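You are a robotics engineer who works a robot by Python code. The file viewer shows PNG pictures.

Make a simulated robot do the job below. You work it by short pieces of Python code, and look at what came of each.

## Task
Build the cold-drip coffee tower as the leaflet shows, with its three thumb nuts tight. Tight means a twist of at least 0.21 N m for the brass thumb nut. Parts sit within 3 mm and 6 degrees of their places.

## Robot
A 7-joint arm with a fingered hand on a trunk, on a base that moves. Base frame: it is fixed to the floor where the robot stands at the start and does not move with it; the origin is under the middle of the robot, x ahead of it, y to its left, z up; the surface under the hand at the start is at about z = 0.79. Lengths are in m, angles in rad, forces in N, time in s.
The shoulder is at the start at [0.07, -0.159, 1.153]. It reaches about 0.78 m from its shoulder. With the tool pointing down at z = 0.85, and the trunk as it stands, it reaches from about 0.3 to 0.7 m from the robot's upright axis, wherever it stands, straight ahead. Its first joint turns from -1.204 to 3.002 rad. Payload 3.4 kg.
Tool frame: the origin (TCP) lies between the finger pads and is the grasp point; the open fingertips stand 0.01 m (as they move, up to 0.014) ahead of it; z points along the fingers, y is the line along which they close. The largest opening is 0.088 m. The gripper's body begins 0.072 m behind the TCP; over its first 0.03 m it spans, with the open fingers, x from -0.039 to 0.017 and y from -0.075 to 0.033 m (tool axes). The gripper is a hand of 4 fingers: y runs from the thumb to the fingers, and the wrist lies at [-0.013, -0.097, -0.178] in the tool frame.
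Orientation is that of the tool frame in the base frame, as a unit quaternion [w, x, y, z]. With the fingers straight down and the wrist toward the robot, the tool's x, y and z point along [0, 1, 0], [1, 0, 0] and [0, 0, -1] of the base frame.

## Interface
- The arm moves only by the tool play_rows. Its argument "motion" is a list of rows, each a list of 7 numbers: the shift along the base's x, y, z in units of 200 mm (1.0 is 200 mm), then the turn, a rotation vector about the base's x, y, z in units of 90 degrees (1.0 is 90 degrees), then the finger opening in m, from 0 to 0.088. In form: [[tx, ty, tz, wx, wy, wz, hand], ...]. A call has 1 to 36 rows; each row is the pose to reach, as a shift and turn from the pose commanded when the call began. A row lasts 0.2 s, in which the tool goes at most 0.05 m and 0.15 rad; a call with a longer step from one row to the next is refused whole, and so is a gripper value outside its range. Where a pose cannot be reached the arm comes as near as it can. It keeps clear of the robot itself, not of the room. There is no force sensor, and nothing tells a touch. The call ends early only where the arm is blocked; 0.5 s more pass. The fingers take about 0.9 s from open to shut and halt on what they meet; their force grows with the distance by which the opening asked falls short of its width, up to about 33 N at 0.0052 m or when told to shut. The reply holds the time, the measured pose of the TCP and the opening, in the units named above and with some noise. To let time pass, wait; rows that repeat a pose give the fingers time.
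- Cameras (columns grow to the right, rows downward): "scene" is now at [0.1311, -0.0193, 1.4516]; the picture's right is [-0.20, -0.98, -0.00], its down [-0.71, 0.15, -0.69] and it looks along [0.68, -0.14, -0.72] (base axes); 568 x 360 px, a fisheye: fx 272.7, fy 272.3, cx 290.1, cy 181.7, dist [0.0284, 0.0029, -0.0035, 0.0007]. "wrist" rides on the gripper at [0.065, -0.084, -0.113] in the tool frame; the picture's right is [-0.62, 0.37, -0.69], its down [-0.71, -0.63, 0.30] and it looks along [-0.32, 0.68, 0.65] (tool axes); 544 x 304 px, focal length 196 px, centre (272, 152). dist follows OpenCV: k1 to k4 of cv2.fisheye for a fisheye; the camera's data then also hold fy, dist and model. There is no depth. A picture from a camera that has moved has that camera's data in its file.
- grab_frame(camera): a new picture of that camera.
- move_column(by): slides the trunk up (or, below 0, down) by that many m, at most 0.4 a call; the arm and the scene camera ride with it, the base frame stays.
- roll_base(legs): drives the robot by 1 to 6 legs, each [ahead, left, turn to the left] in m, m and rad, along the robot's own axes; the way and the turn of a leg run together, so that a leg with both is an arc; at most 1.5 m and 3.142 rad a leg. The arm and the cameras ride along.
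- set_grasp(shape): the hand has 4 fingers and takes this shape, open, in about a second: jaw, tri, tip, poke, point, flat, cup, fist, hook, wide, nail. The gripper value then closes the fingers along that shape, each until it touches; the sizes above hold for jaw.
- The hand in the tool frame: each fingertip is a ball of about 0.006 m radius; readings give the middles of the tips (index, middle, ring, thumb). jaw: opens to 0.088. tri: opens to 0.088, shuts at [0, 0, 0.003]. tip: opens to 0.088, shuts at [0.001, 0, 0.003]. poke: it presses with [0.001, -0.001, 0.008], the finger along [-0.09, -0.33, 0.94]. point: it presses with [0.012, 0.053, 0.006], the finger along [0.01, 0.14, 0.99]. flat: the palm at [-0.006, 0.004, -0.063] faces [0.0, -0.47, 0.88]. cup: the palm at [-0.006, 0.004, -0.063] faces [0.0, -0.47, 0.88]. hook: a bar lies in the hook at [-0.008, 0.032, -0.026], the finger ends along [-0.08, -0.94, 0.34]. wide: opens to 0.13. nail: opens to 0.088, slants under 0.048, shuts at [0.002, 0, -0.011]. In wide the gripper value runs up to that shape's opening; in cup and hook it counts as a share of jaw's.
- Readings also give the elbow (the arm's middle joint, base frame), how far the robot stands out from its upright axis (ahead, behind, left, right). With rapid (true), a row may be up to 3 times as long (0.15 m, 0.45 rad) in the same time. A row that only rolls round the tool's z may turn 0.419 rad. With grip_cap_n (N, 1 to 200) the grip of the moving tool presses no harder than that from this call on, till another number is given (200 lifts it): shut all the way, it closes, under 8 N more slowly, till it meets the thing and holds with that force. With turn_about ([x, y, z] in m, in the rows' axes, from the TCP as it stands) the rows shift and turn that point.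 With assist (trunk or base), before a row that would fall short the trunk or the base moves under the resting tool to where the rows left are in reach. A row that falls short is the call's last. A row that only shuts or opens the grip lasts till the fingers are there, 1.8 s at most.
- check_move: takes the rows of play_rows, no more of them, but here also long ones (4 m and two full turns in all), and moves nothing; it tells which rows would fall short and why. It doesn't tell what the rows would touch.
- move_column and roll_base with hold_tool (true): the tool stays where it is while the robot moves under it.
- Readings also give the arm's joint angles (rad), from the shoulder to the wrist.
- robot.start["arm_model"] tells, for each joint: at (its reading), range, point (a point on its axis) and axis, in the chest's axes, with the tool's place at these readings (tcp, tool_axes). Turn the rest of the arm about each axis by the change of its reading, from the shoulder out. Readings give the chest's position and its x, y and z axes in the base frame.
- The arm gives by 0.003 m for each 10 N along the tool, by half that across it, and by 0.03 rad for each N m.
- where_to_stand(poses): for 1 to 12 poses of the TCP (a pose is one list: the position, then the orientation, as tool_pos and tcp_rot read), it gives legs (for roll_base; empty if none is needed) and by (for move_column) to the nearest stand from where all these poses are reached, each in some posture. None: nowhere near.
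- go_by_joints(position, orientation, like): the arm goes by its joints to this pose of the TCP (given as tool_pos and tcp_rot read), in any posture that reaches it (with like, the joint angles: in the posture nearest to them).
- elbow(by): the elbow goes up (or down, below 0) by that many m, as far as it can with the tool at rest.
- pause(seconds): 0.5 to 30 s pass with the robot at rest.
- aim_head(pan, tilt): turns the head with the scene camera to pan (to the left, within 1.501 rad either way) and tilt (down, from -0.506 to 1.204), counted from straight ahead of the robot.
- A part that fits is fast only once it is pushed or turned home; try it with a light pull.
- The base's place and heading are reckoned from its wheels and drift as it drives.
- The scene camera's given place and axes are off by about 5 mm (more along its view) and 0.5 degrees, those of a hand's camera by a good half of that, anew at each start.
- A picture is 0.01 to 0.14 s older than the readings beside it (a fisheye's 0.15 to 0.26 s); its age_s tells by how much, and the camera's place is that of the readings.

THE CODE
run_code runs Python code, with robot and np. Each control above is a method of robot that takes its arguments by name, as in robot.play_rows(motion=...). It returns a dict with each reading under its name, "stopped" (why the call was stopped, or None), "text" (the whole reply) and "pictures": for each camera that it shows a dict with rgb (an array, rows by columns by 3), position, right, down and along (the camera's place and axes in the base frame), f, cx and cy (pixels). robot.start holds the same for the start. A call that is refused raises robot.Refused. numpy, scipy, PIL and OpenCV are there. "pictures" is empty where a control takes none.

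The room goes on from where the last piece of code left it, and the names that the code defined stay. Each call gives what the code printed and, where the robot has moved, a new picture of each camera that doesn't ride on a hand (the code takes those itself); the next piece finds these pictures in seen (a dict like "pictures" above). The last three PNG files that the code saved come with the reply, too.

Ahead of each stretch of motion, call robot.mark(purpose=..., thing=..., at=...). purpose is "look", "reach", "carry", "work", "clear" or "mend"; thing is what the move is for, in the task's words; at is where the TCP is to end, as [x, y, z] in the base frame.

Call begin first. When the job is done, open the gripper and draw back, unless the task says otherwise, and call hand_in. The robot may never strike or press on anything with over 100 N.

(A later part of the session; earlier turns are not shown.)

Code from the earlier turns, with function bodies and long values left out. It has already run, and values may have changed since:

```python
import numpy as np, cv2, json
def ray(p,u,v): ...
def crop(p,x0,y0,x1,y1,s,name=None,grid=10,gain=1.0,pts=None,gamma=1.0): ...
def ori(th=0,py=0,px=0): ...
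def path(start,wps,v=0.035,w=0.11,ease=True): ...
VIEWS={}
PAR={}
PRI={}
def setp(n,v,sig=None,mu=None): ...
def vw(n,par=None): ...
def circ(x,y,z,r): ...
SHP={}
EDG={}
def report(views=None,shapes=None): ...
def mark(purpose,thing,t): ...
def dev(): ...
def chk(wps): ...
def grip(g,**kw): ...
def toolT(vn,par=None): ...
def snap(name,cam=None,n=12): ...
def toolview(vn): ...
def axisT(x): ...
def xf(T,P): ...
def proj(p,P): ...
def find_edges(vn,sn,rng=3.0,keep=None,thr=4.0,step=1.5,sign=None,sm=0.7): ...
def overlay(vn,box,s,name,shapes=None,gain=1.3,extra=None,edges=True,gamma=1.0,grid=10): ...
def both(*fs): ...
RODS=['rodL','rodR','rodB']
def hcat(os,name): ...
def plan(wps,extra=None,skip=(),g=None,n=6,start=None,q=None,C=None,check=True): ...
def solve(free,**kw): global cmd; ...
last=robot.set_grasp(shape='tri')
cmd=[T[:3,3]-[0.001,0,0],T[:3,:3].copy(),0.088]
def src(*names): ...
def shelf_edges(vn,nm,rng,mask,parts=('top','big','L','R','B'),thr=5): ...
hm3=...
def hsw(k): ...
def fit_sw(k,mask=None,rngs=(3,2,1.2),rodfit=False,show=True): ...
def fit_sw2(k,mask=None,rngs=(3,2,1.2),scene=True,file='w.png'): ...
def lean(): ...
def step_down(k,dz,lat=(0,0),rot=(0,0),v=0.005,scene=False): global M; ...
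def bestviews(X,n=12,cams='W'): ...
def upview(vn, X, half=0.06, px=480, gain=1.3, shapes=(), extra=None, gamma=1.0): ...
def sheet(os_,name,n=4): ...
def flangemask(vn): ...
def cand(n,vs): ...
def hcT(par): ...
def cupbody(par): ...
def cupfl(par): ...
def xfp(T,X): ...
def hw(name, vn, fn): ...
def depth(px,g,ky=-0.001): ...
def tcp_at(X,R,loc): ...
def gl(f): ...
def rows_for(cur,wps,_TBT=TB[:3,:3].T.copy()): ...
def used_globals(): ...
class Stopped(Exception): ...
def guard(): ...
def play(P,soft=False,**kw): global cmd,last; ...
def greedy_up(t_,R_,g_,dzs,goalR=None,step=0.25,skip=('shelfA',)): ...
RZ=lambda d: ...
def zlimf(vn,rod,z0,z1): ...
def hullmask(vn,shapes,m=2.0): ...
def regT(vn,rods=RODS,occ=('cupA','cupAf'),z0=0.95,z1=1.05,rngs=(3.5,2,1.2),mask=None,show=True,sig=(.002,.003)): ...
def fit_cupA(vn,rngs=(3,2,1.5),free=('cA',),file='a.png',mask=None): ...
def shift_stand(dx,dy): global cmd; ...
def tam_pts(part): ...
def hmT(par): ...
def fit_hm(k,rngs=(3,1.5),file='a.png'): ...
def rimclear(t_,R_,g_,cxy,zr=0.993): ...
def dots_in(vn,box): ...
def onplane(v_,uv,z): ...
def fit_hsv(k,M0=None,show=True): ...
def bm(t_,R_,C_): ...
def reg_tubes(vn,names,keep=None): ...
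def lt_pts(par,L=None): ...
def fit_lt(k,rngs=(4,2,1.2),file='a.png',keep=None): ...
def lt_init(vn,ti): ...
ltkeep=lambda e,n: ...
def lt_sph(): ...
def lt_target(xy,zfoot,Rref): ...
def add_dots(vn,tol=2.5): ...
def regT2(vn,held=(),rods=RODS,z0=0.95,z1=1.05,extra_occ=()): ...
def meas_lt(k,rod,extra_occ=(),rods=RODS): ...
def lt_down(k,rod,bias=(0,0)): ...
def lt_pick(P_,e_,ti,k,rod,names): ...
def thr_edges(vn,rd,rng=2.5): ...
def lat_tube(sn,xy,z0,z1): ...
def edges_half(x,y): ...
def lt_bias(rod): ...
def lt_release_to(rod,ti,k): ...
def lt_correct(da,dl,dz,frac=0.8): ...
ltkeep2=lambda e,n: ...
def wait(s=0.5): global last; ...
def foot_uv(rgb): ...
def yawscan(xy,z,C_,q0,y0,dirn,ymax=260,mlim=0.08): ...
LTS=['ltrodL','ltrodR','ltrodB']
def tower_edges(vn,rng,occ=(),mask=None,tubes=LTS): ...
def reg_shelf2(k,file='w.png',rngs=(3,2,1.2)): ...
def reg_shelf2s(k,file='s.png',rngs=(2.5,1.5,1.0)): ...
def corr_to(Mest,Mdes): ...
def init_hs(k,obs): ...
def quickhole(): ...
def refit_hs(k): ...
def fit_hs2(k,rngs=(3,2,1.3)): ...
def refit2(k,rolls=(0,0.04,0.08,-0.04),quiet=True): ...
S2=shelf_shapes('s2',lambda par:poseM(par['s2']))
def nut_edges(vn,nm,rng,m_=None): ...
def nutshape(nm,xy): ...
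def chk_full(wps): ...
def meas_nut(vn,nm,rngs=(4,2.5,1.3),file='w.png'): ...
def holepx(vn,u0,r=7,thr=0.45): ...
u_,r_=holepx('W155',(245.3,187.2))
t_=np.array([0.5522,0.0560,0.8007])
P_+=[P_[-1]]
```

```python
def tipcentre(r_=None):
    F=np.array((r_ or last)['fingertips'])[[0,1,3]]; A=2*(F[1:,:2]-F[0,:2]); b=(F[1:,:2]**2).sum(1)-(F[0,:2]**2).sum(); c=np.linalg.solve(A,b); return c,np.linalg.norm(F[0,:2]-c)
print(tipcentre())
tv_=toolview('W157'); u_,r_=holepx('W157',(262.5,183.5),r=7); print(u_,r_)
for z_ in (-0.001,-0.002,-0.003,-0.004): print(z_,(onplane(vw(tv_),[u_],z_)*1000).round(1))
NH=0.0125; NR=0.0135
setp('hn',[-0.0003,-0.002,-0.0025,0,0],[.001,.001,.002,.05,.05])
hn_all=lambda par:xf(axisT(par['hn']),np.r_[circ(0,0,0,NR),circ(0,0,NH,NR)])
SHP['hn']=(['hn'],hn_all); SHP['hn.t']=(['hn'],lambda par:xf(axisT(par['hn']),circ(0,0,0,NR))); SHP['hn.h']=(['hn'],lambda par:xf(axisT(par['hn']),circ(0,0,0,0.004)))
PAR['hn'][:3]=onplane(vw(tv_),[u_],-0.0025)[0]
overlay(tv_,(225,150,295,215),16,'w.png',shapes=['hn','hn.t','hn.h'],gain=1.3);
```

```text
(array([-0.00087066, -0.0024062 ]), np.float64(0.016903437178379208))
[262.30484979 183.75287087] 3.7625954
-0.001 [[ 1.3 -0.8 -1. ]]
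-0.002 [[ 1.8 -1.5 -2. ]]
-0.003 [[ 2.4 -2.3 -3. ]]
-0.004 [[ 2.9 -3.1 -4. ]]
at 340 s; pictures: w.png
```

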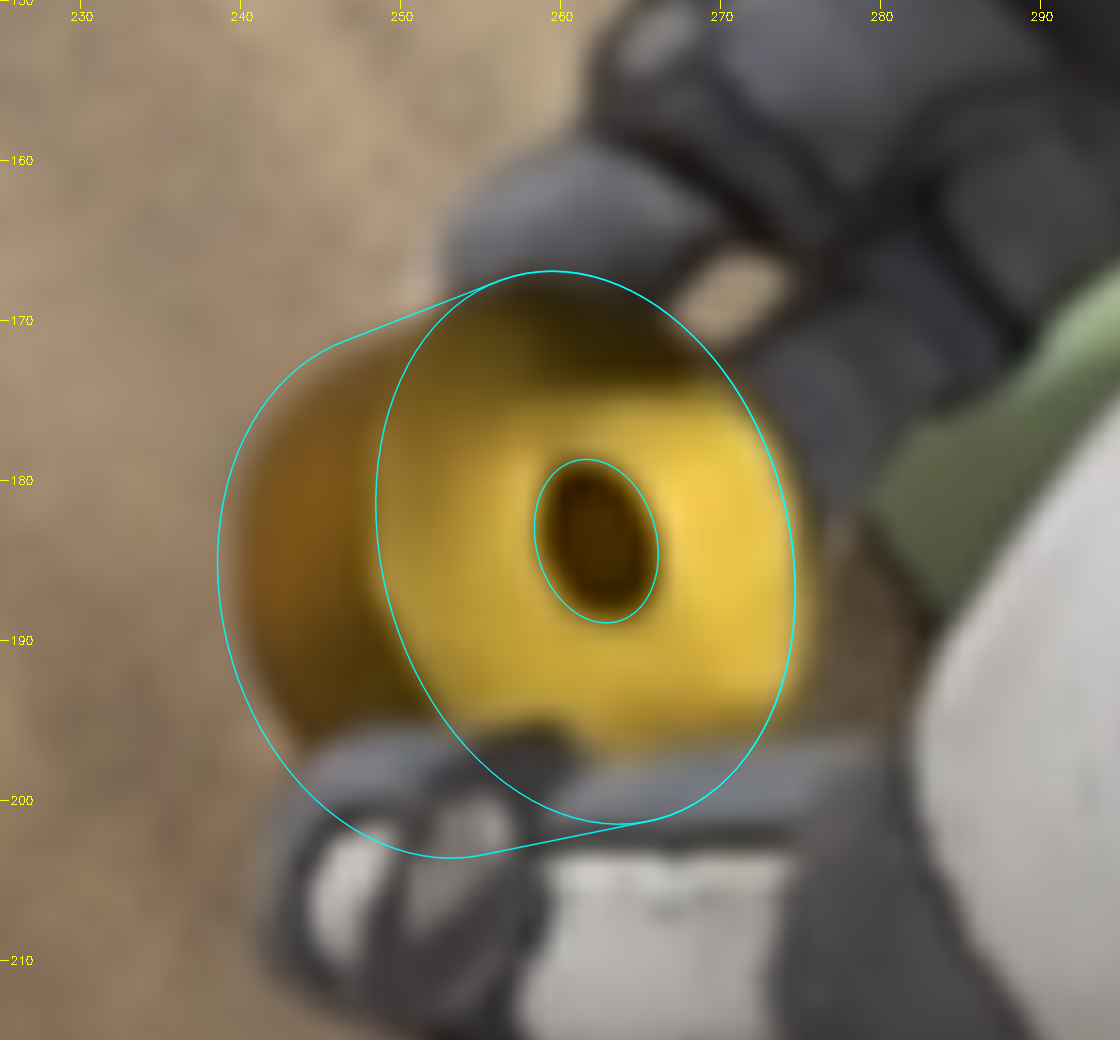

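```python
print(PAR['lt'],PAR['m_wrist'])
F_=np.array(VIEWS['W157']['r']['fingertips'])[[0,1,3]]
def ballpts(c,r,v_):
    d=c-v_['position']; d/=np.linalg.norm(d); a=np.cross(d,[0,0,1.]); a/=np.linalg.norm(a); b=np.cross(d,a); th=np.linspace(0,2*np.pi,30)[:,None]; return c+r*(np.cos(th)*a+np.sin(th)*b)
o1=overlay('T157',(225,140,295,225),12,None,shapes=[],gain=1.6,extra=np.concatenate([ballpts(c,0.006,vw('T157')) for c in F_]+[F_]))
toolview('W155'); F2_=np.array(VIEWS['W155']['r']['fingertips'])[[0,1,3]]
o2=overlay('T155',(225,140,295,225),12,None,shapes=[],gain=1.6,extra=np.concatenate([ballpts(c,0.006,vw('T155')) for c in F2_]+[F2_]))
hcat([o1,o2],'w.png')
```

```text
[-0.00068728  0.00052882 -0.00344181  0.06218428  0.01070948] [ 0.00049041  0.00145551 -0.00435978 -0.00460858 -0.00170554  0.00040106]
at 340 s; pictures: w.png
```

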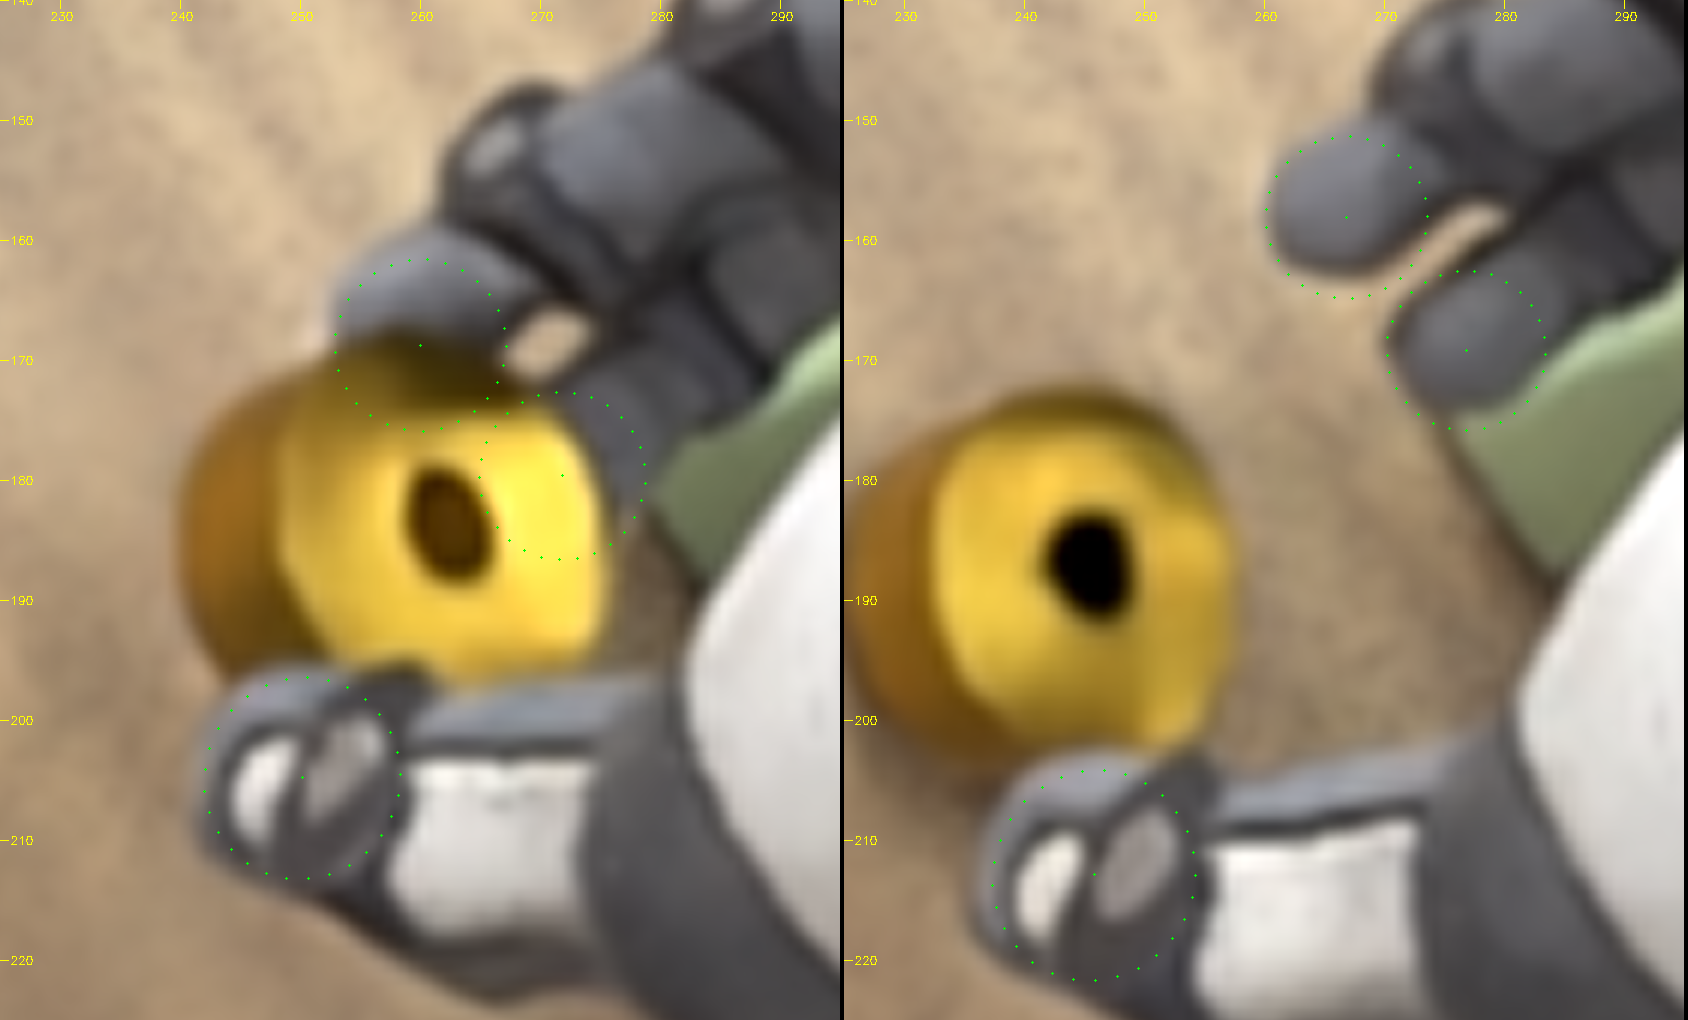

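```python
A_,B_,C3_=PAR['lfBL'],PAR['lfTL'],PAR['lfTR']; nl_=np.cross(C3_-B_,B_-A_); nl_/=np.linalg.norm(nl_)
def onleaf(vn,u):
    v_=vw(vn); d=ray(v_,*u); return v_['position']+d*((A_-v_['position'])@nl_)/(d@nl_)
Xi_=onleaf('W154',(221,89.5)); print(Xi_); bv_=bestviews(Xi_,n=24); print(bv_)
sheet([upview(b[1],Xi_+[-0.012,0.02,-0.02],0.05,320,gain=1.1) for b in bv_[:24]],'a.png',n=6)
```

```text
[ 0.77344556 -0.00778534  0.93770059]
[(1.18, 'W48', 75, -11), (1.26, 'W84', -6, 35), (1.28, 'W114', -13, 57), (1.36, 'W82', -4, 38), (1.37, 'W83', -4, 38), (1.38, 'W87', -3, 37), (1.38, 'W88', -3, 37), (1.39, 'W89', -3, 37), (1.4, 'W42', 78, -9), (1.41, 'W105', -5, 40), (1.41, 'W40', 60, 0), (1.44, 'W104', -5, 41), (1.44, 'W41', 73, -8), (1.46, 'W81', -4, 43), (1.54, 'W97', -1, 33), (1.54, 'W98', -1, 33), (1.58, 'W113', -12, 64), (1.63, 'W36', 80, 3), (1.64, 'W34', 81, -8), (1.64, 'W35', 80, -8), (1.65, 'W123', -22, 40), (1.66, 'W90', -2, 45), (1.68, 'W96', -1, 40), (1.69, 'W32', 77, -7)]
at 340 s; pictures: a.png
```

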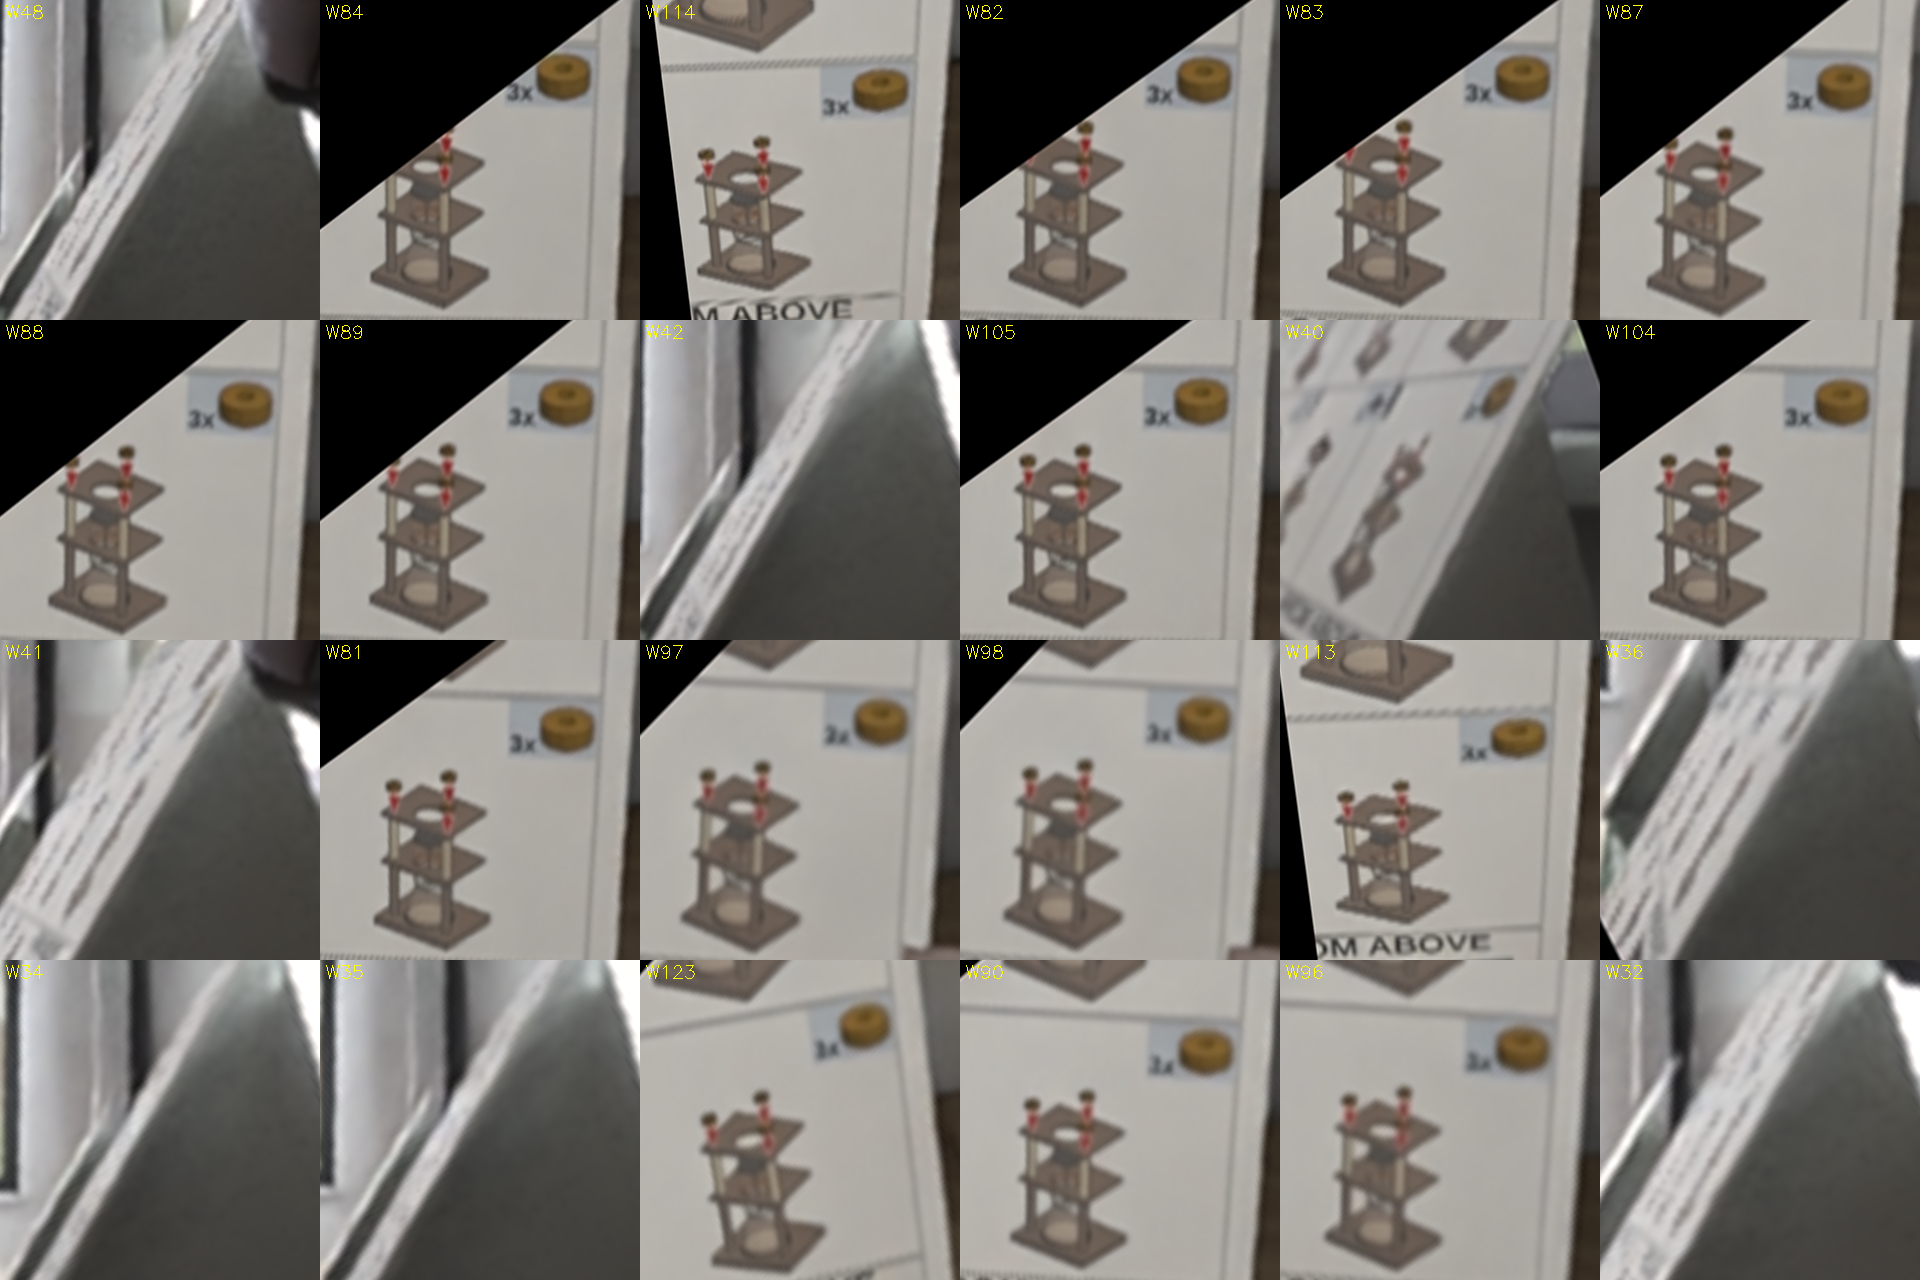

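```python
NH=0.012; PAR['hn'][:]=[0.001,-0.001,-0.0008,0,0]
def nut_target(rod,zbot,R): return np.r_[PAR[rod][:2],zbot]-R@xf(axisT(PAR['hn']),[0,0,NH])
nutsph=lambda: np.c_[xf(axisT(PAR['hn']),circ(0,0,NH/2,NR-0.006)[::6]),np.full(len(circ(0,0,0,1)[::6]),0.006)]
R_=ori(12); t_=nut_target('rodL',1.0712+0.005,R_)-[0.003,-0.0016,0.0005]
wp_=[(np.array([0.545,0.062,0.95]),R_,0.0),(np.array([0.55,0.05,1.08]),R_,0.0),(t_+[-0.002,0.022,0.022],R_,0.0),(t_+[0,0.002,0.008],R_,0.0),(t_,R_,0.0)]
plan(wp_,extra=nutsph(),g=0.02,n=8); print(t_)
mark('carry','first brass thumb nut',t_)
if chk(wp_)=='every row is in reach':
    P_=path(cmd,wp_,0.033,0.1); P_+=[P_[-1]]*3; play(P_); dev(); print(last['fingertips'],last['joint angles'])
    snap('W158'); snap('S158')
    s_=proj(vw('S158'),np.r_[PAR['rodL'][:2],1.07]).astype(int)
    hcat([crop(vw('W158'),170,110,320,260,7,gain=1.3),overlay('S158',(s_[0]-20,s_[1]-25,s_[0]+20,s_[1]+25),21,None,shapes=['rodL'],gain=1.3)],'w.png')
```

```text
[('held/rodL', 4.2), ('fing/rodL', 10.9), ('thumb/rodL', 12.1), ('fing/green', 13.9), ('held/shelfB', 23.7), ('palm/green', 24.9), ('thumb/shelfB', 25.9), ('fing/shelfB', 25.9)] | margin [0.53 1.19 1.73 0.33 1.36 1.06 0.5 ] | q [ 2.41  1.18  0.79  2.03  1.47  0.91 -2.5 ] sw 76 | every row is in reach
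[ 0.56768606 -0.03117024  1.0869    ]
t 343.1 pos [ 0.5683 -0.0326  1.0898] err mm [ 0.7 -1.4  2.9] mrad [ 3.  1. -3.] open 0.016 stopped None
  actual [ 0.5684 -0.0325  1.0891] dev mm [ 0.7 -1.4  2.2] mrad [ 3.2 -0.4 -2.2]
[[0.0071, 0.0125, 0.0044], [-0.0072, 0.0123, 0.0033], [-0.0208, -0.0037, -0.0556], [0.0007, -0.019, 0.003]] [2.438, 1.164, 0.766, 2.023, 1.485, 0.902, -2.501]
at 343 s; pictures: scene, w.png
```

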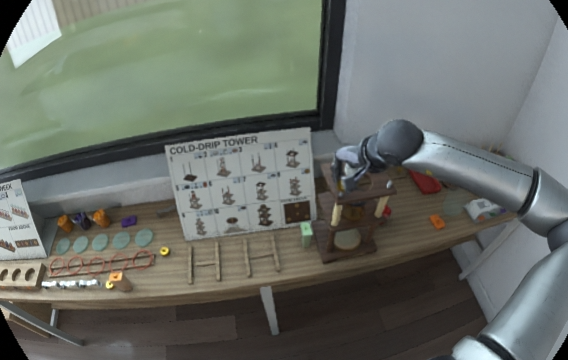

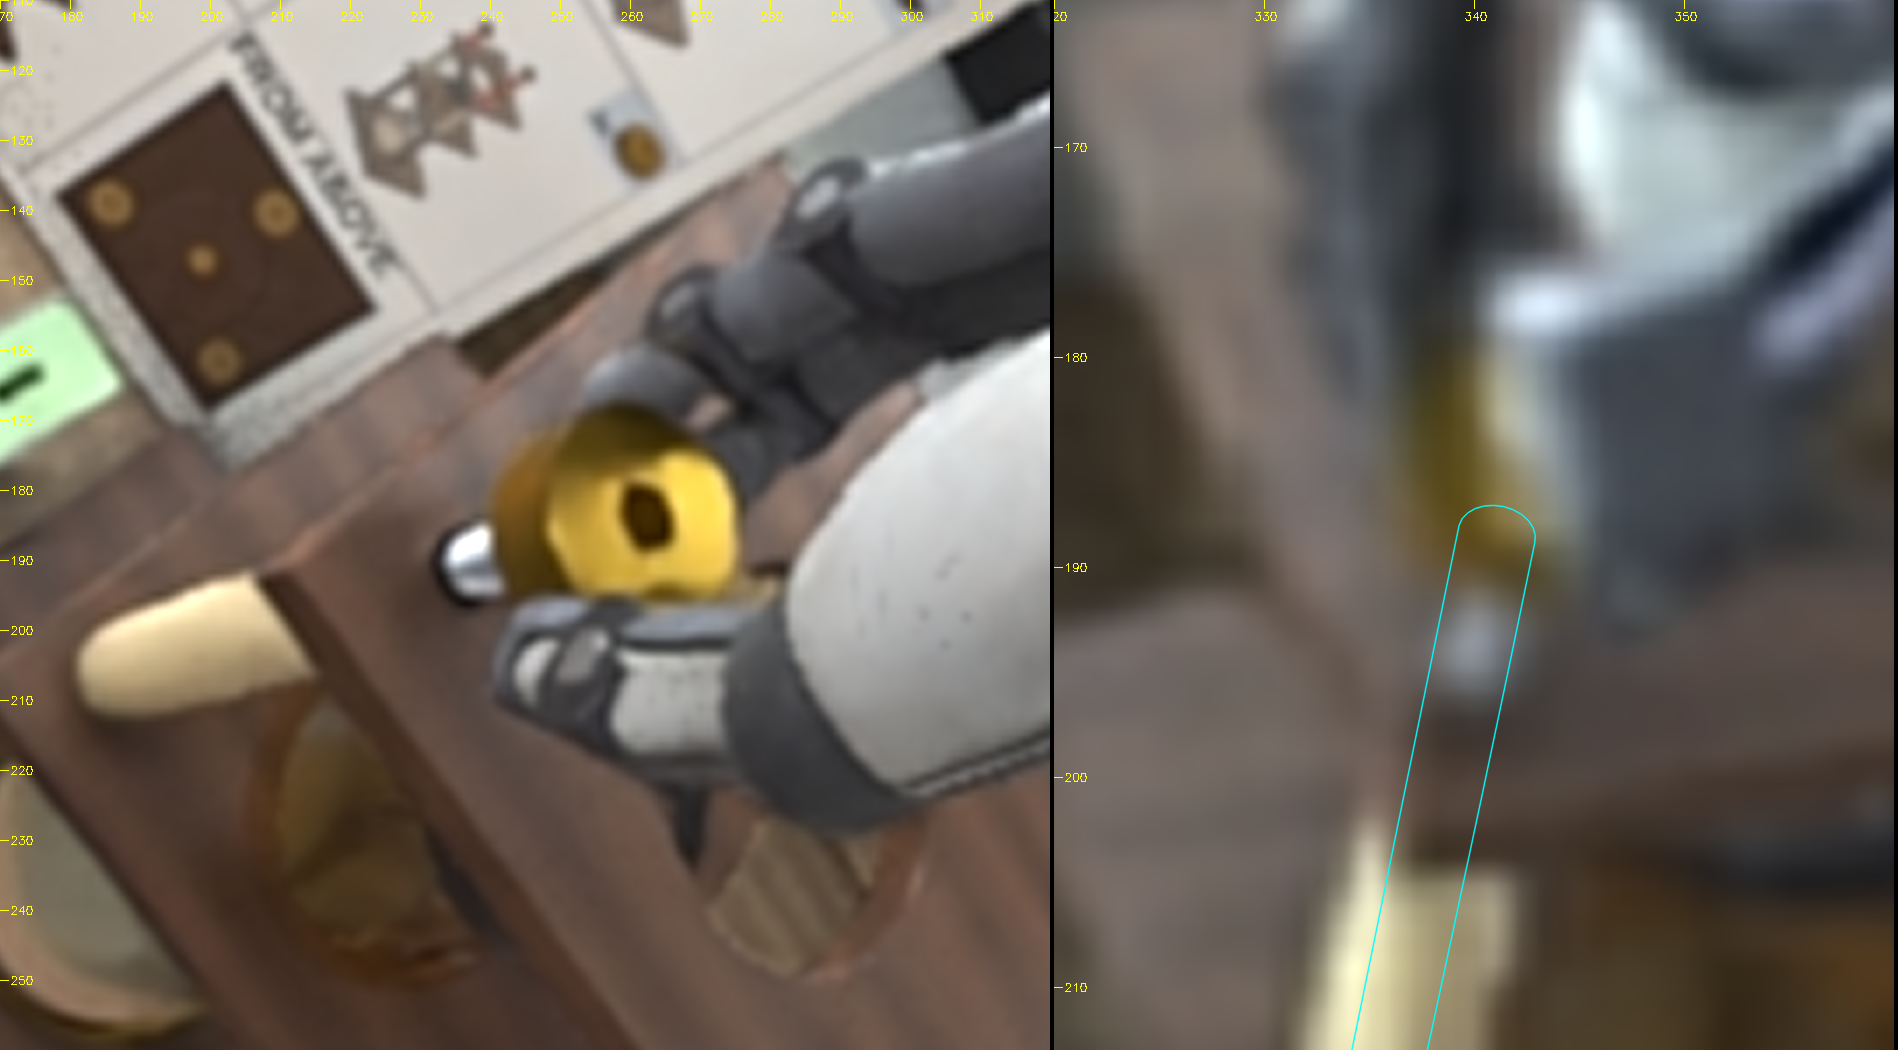

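```python
print(SHP['uprodL'][1](PAR)[:,2].min(),SHP['uprodL'][1](PAR)[:,2].max()); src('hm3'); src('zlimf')
def set_tops():
    for rd in RODS: SHP['top'+rd]=([],lambda par,rd=rd:np.r_[circ(*par[rd][:2],1.0517,0.004),circ(*par[rd][:2],1.070,0.004)])
set_tops(); TOPS=['top'+r_ for r_ in RODS]
def regT3(vn,held=(),occ=(),rngs=(3,2,1.2),free=(),views=(),file='w.png',box=None,mask=None):
    setp('n_'+vn,PAR['n_'+vn],[.002]*3+[.003]*3,mu=[0]*6); held=list(held); occ=list(occ); mask=mask or hm3
    for rng in rngs:
        m0=both(mask,hullmask(vn,held+occ,2)) if held+occ else mask
        m_=both(m0,hullmask(vn,['s2.box'],2))
        for t_ in LTS: find_edges(vn,t_,rng,sign=(-1,-0.8,-0.3),thr=6,keep=both(m_,hullmask(vn,[o_ for o_ in LTS if o_!=t_]+(['cupA','cupAf','svA'] if t_=='ltrodB' else []),1.5)))
        find_edges(vn,'sw.box',rng,keep=both(m_,hullmask(vn,LTS+['cupA','cupAf','svA'])),thr=4,step=2.0)
        shelf_edges(vn,'s2',rng,both(m0,hullmask(vn,TOPS,2)),parts=('top','big'))
        solve(['n_'+vn]+list(free),views=[vn]+list(views),show=False)
    report(views=[vn]); print('n',(PAR['n_'+vn]*1000).round(1),'tool-cmd',((toolT(vn)[:3,3]-VIEWS[vn]['cmd'][0])*1000).round(1))
    if file: return overlay(vn,box or (150,90,340,280),7,file,shapes=LTS+TOPS+['sw.box']+S2+held+occ,gain=1.3)
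def meas_hn(k,rod,**kw):
    vn='W%d'%k; tv=toolview(vn); u_,r_=holepx(vn,proj(vw(tv),PAR['hn'][:3]),r=7); PAR['hn'][:3]=onplane(vw(tv),[u_],PAR['hn'][2])[0]; print('hole px',u_.round(2),round(r_,2),'hn',(PAR['hn'][:3]*1000).round(1))
    hw('whn',vn,hn_all); PAR['n_'+vn][:]=[0.001,0,0.002,0.003,-0.002,-0.003]; regT3(vn,held=['whn'],**kw)
    B_=xf(toolT(vn)@axisT(PAR['hn']),[0,0,NH]); print('nut bottom - rod tip',((B_-np.r_[PAR[rod][:2],1.0712])*1000).round(2)); return B_
B_=meas_hn(158,'rodL',free=['s2'],views=['W154']); print(PAR['s2'].round(4))
```

```text
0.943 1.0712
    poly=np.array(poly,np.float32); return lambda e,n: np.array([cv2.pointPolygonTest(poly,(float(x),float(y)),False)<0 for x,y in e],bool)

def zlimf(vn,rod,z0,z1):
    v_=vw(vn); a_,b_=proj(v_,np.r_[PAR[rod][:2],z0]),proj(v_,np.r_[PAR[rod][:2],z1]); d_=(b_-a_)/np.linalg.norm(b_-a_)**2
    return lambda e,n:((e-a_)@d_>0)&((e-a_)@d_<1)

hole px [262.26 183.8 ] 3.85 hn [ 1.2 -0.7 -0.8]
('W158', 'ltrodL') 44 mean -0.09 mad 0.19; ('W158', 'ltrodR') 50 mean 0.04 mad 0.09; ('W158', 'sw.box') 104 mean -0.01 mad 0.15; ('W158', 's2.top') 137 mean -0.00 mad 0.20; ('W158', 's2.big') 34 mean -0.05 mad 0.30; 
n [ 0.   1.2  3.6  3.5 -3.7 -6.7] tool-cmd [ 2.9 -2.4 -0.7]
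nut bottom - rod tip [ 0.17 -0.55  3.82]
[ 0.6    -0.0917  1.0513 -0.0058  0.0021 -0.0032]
at 343 s; pictures: w.png
```

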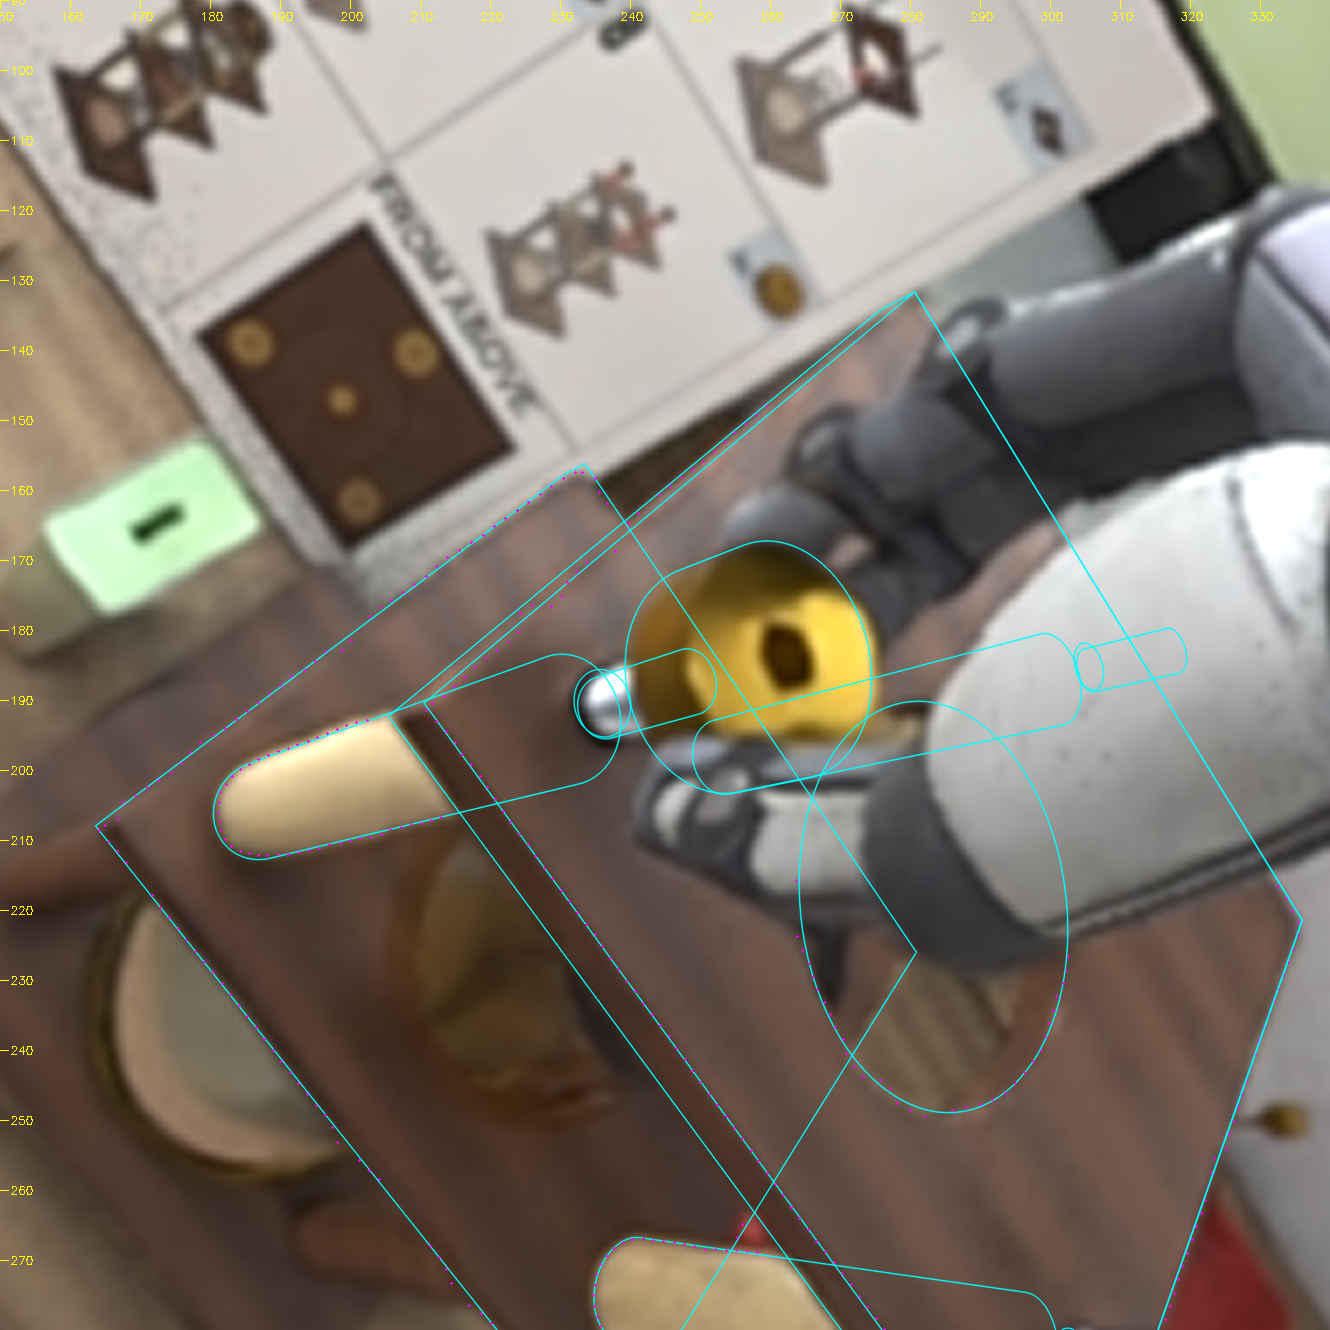

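```python
t1_=cmd[0]+[-0.0002,0.0005,-0.002]; t2_=t1_-[0,0,0.005]
P_=[(t1_,cmd[1],0.0)]+path((t1_,cmd[1],0.0),[(t2_,cmd[1],0.0)],0.0025,0.05); P_+=[P_[-1]]
play(P_); dev(); print(last['fingertips']); snap('W159'); B_=meas_hn(159,'rodL',box=(200,140,310,240))
```

```text
t 344.2 pos [ 0.5697 -0.031   1.0826] err mm [ 2.2 -0.3  2.7] mrad [ 4. -5. -3.] open 0.016 stopped None
  actual [ 0.5689 -0.0305  1.0827] dev mm [1.4 0.2 2.8] mrad [ 3.8 -4.  -3. ]
[[0.0071, 0.0125, 0.0044], [-0.0072, 0.0123, 0.0033], [-0.0208, -0.0037, -0.0556], [0.0007, -0.019, 0.003]]
hole px [262.18 183.35] 4.03 hn [ 1.4 -0.5 -0.8]
('W159', 'ltrodL') 47 mean 0.16 mad 0.31; ('W159', 'ltrodR') 54 mean 0.03 mad 0.10; ('W159', 'sw.box') 106 mean -0.10 mad 0.23; ('W159', 's2.top') 122 mean 0.08 mad 0.16; ('W159', 's2.big') 34 mean -0.06 mad 0.18; 
n [ 1.1  1.9  2.8  5.3 -4.4 -5.5] tool-cmd [ 3.3 -1.5  0.9]
nut bottom - rod tip [ 0.6   1.16 -1.6 ]
at 344 s; pictures: scene, w.png
```

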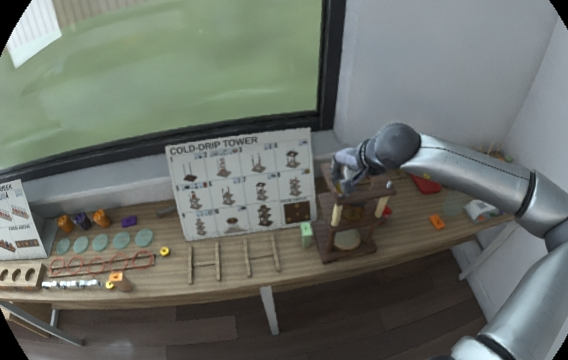

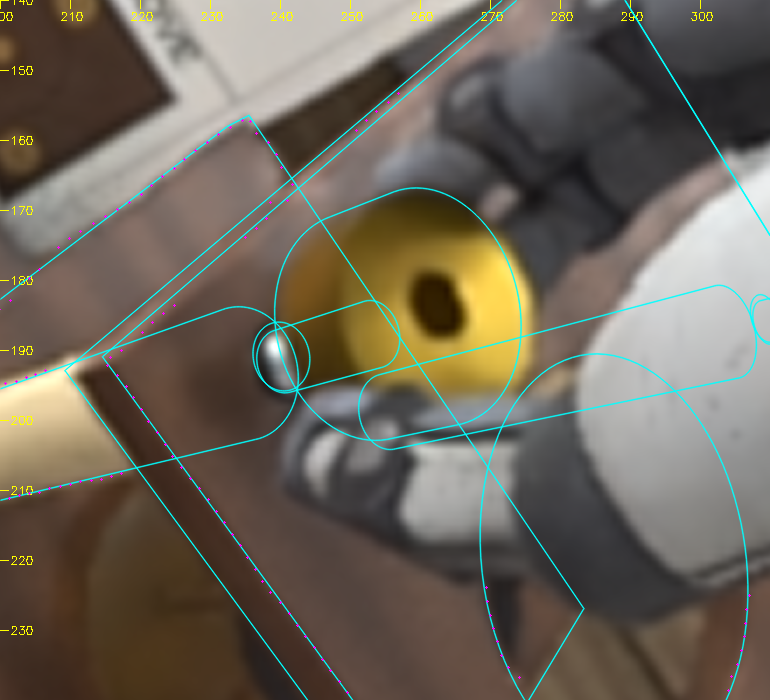

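```python
t1_=cmd[0]+[-0.0004,-0.001,-0.0005]; t2_=t1_-[0,0,0.0025]
play([(t1_,cmd[1],0.0),(t2_,cmd[1],0.0),(t2_,cmd[1],0.0)]); dev(); print(last['fingertips']); snap('W160'); B_=meas_hn(160,'rodL',box=(200,140,310,240))
hcat([crop(vw(v_),225,155,295,215,9,gain=1.4) for v_ in ('W158','W159','W160')],'a.png')
```

```text
t 344.9 pos [ 0.5683 -0.0302  1.0826] err mm [1.2 1.5 5.7] mrad [ 2. -8. -0.] open 0.0161 stopped None
  actual [ 0.568  -0.0305  1.0815] dev mm [0.9 1.2 4.6] mrad [ 3.1 -6.9 -1. ]
[[0.0071, 0.0125, 0.0044], [-0.0081, 0.0123, 0.0032], [-0.0208, -0.0037, -0.0556], [0.0007, -0.019, 0.003]]
hole px [262.28 182.35] 4.47 hn [ 1.8  0.3 -0.8]
('W160', 'ltrodL') 48 mean 0.10 mad 0.26; ('W160', 'ltrodR') 55 mean -0.07 mad 0.10; ('W160', 'sw.box') 111 mean -0.19 mad 0.28; ('W160', 's2.top') 128 mean 0.02 mad 0.22; ('W160', 's2.big') 34 mean 0.05 mad 0.28; 
n [ 1.6  1.4  2.9  4.6 -4.8 -4.5] tool-cmd [ 3.2 -0.4  3.1]
nut bottom - rod tip [ 0.76  1.76 -2.41]
at 345 s; pictures: scene, w.png, a.png
```

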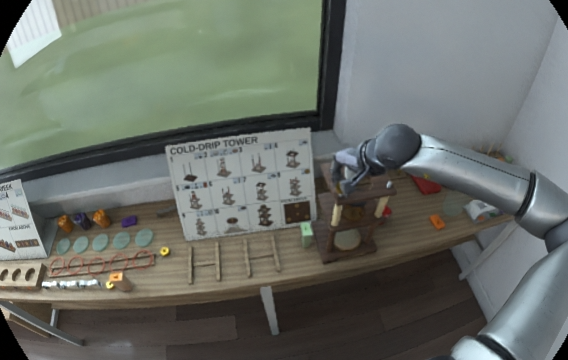

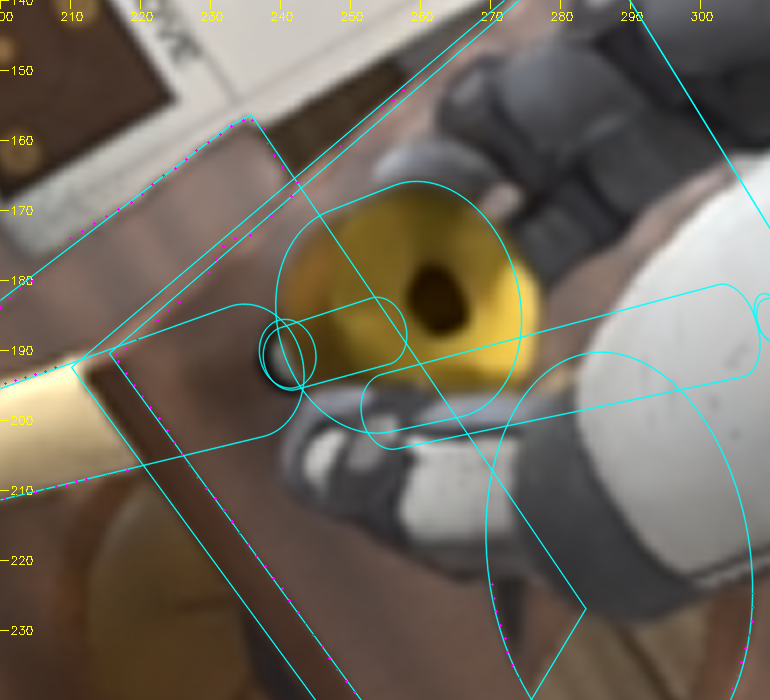

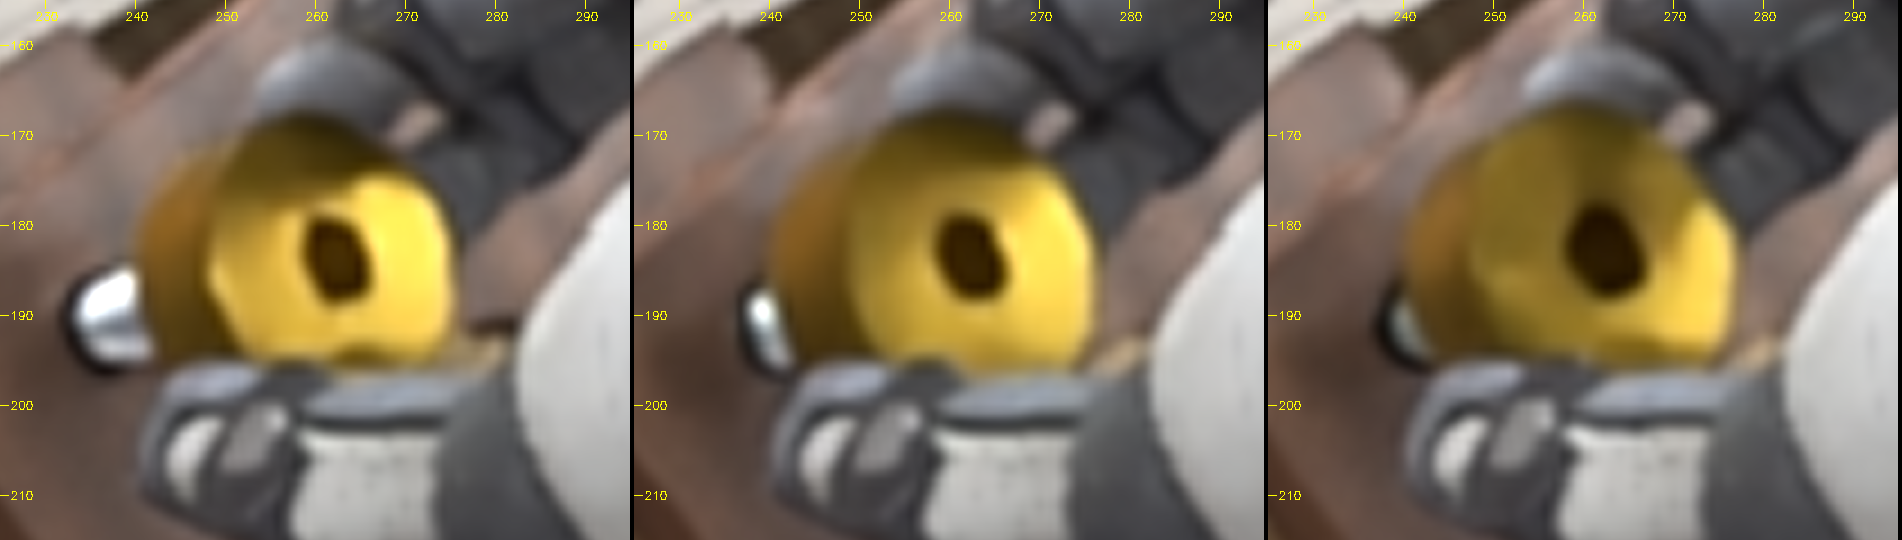

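```python
def fit_hn(k,rngs=(2.5,1.5,1.0),zsig=0.0007,show=True):
    tv=toolview('W%d'%k)
    for q in list(EDG):
        if q[1].startswith('hn'): EDG.pop(q)
    PRI['hn']=(np.array([0.001,-0.001,PAR['hn'][2],0,0]),np.array([.002,.002,zsig,.2,.2]))
    for rng in rngs:
        kp=lambda e,n:e[:,1]<194.5
        find_edges(tv,'hn.t',rng,sign=(-1,-1,0.8),thr=4,step=1.0,keep=kp)
        find_edges(tv,'hn.h',min(rng,1.5),sign=(1,1,0),thr=10,step=0.8,sm=0.3)
        find_edges(tv,'hn',rng,sign=(-0.5,-0.3,1.5),thr=4,step=1.0,keep=lambda e,n:(e[:,1]<194.5)&(n[:,0]<-0.3))
        solve(['hn'],views=[tv],shapes=['hn','hn.t','hn.h'],show=False)
    if show: report(views=[tv],shapes=['hn','hn.t','hn.h']); print('hn',(PAR['hn'][:3]*1000).round(1),np.degrees(PAR['hn'][3:]).round(1),'bottom',(xf(axisT(PAR['hn']),[0,0,NH])*1000).round(1))
    return overlay(tv,(230,158,285,208),11,None,shapes=['hn','hn.t','hn.h'],gain=1.4)
os_=[]
for k_ in (157,158,159,160):
    PAR['hn'][:]=[0.0012,-0.0007,-0.0008,0,0] if k_<160 else PAR['hn']; os_.append(fit_hn(k_))
sheet(os_,'a.png',n=2)
```

```text
('T157', 'hn.t') 48 mean 0.05 mad 0.11; ('T157', 'hn.h') 36 mean -0.16 mad 0.16; ('T157', 'hn') 36 mean -0.01 mad 0.06; 
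hn [ 0.8 -0.3 -0.4] [ 0.1 -3.6] bottom [ 0.1 -0.3 11.6]
('T158', 'hn.t') 42 mean -0.01 mad 0.21; ('T158', 'hn.h') 35 mean -0.12 mad 0.12; ('T158', 'hn') 35 mean -0.05 mad 0.08; 
hn [0.3 0.2 0.4] [ 0.2 -3.8] bottom [-0.5  0.2 12.4]
('T159', 'hn.t') 51 mean 0.10 mad 0.25; ('T159', 'hn.h') 36 mean -0.07 mad 0.13; ('T159', 'hn') 35 mean 0.12 mad 0.24; 
hn [ 0.5  0.1 -0.2] [-0.3 -4.4] bottom [-0.4  0.1 11.7]
('T160', 'hn.t') 64 mean -0.11 mad 0.34; ('T160', 'hn.h') 36 mean 0.11 mad 0.13; ('T160', 'hn') 35 mean 0.12 mad 0.19; 
hn [ 1.2  0.2 -0.6] [-3.4 -6.9] bottom [-0.3  0.9 11.3]
at 345 s; pictures: a.png
```

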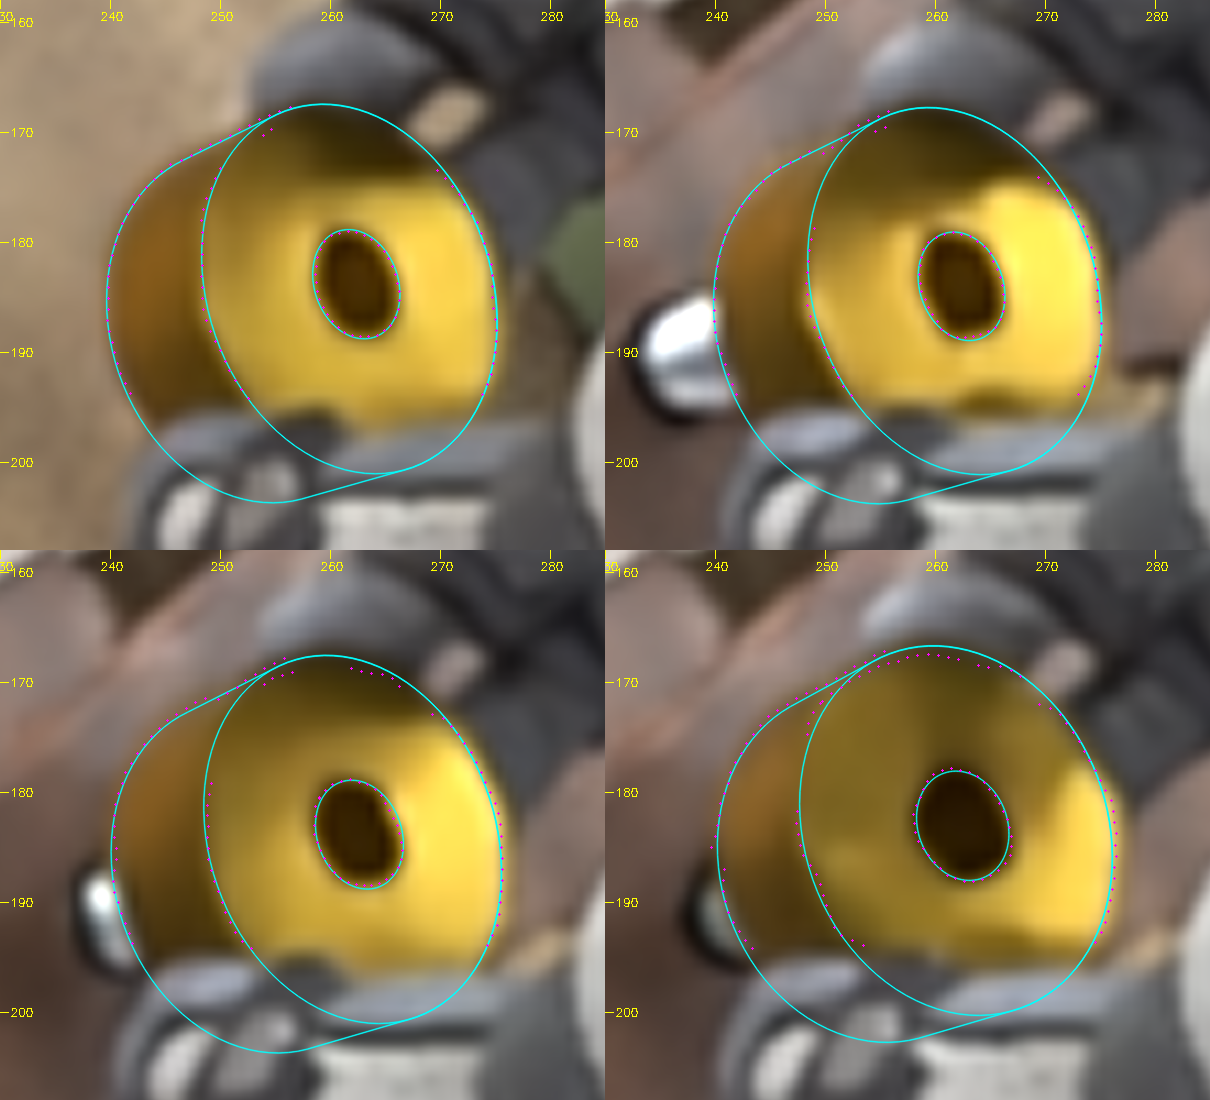

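```python
def nutw(k,rod):
    vn='W%d'%k; hw('whn',vn,hn_all); M=toolT(vn)@axisT(PAR['hn']); B_=xf(M,[0,0,NH])
    print('nut bottom - rod tip',((B_-np.r_[PAR[rod][:2],1.0712])*1000).round(2),'up axis deg',np.degrees(-M[:2,2]).round(1)); return M
nutw(160,'rodL')
t2_=cmd[0]+[0,0.0,0.002]
play([(t2_,cmd[1],0.0)]*2); dev(); print(last['fingertips']); snap('W161'); o1=fit_hn(161)
PAR['n_W161'][:]=PAR['n_W160']; hw('whn','W161',hn_all); o2=regT3('W161',held=['whn'],file='w.png',box=(200,140,310,240)); M_=nutw(161,'rodL'); hcat([o1,o2],'w.png')
```

```text
nut bottom - rod tip [ 1.83 -0.1  -2.53] up axis deg [-5.1  5.7]
t 345.4 pos [ 0.5682 -0.0301  1.0826] err mm [1.1 1.6 3.7] mrad [ 2. -8. -0.] open 0.0157 stopped None
  actual [ 0.5678 -0.0304  1.0815] dev mm [0.8 1.2 2.6] mrad [ 3.7 -6.4 -1.5]
[[0.0071, 0.0125, 0.0044], [-0.0081, 0.0123, 0.0032], [-0.0208, -0.0037, -0.0556], [0.0007, -0.019, 0.003]]
('T161', 'hn.t') 63 mean 0.08 mad 0.28; ('T161', 'hn.h') 37 mean 0.03 mad 0.14; ('T161', 'hn') 37 mean 0.05 mad 0.16; 
hn [ 1.5  0.3 -0.4] [-6.8 -8.4] bottom [-0.3  1.7 11.4]
('W161', 'ltrodL') 48 mean 0.18 mad 0.28; ('W161', 'ltrodR') 54 mean 0.02 mad 0.10; ('W161', 'sw.box') 108 mean -0.08 mad 0.19; ('W161', 's2.top') 114 mean 0.05 mad 0.19; ('W161', 's2.big') 34 mean 0.02 mad 0.29; 
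n [ 0.9  1.3  2.9  4.7 -3.4 -6. ] tool-cmd [ 2.9 -0.1  0.9]
nut bottom - rod tip [ 2.26  0.34 -2.76] up axis deg [-8.7  6.6]
at 345 s; pictures: scene, w.png
```

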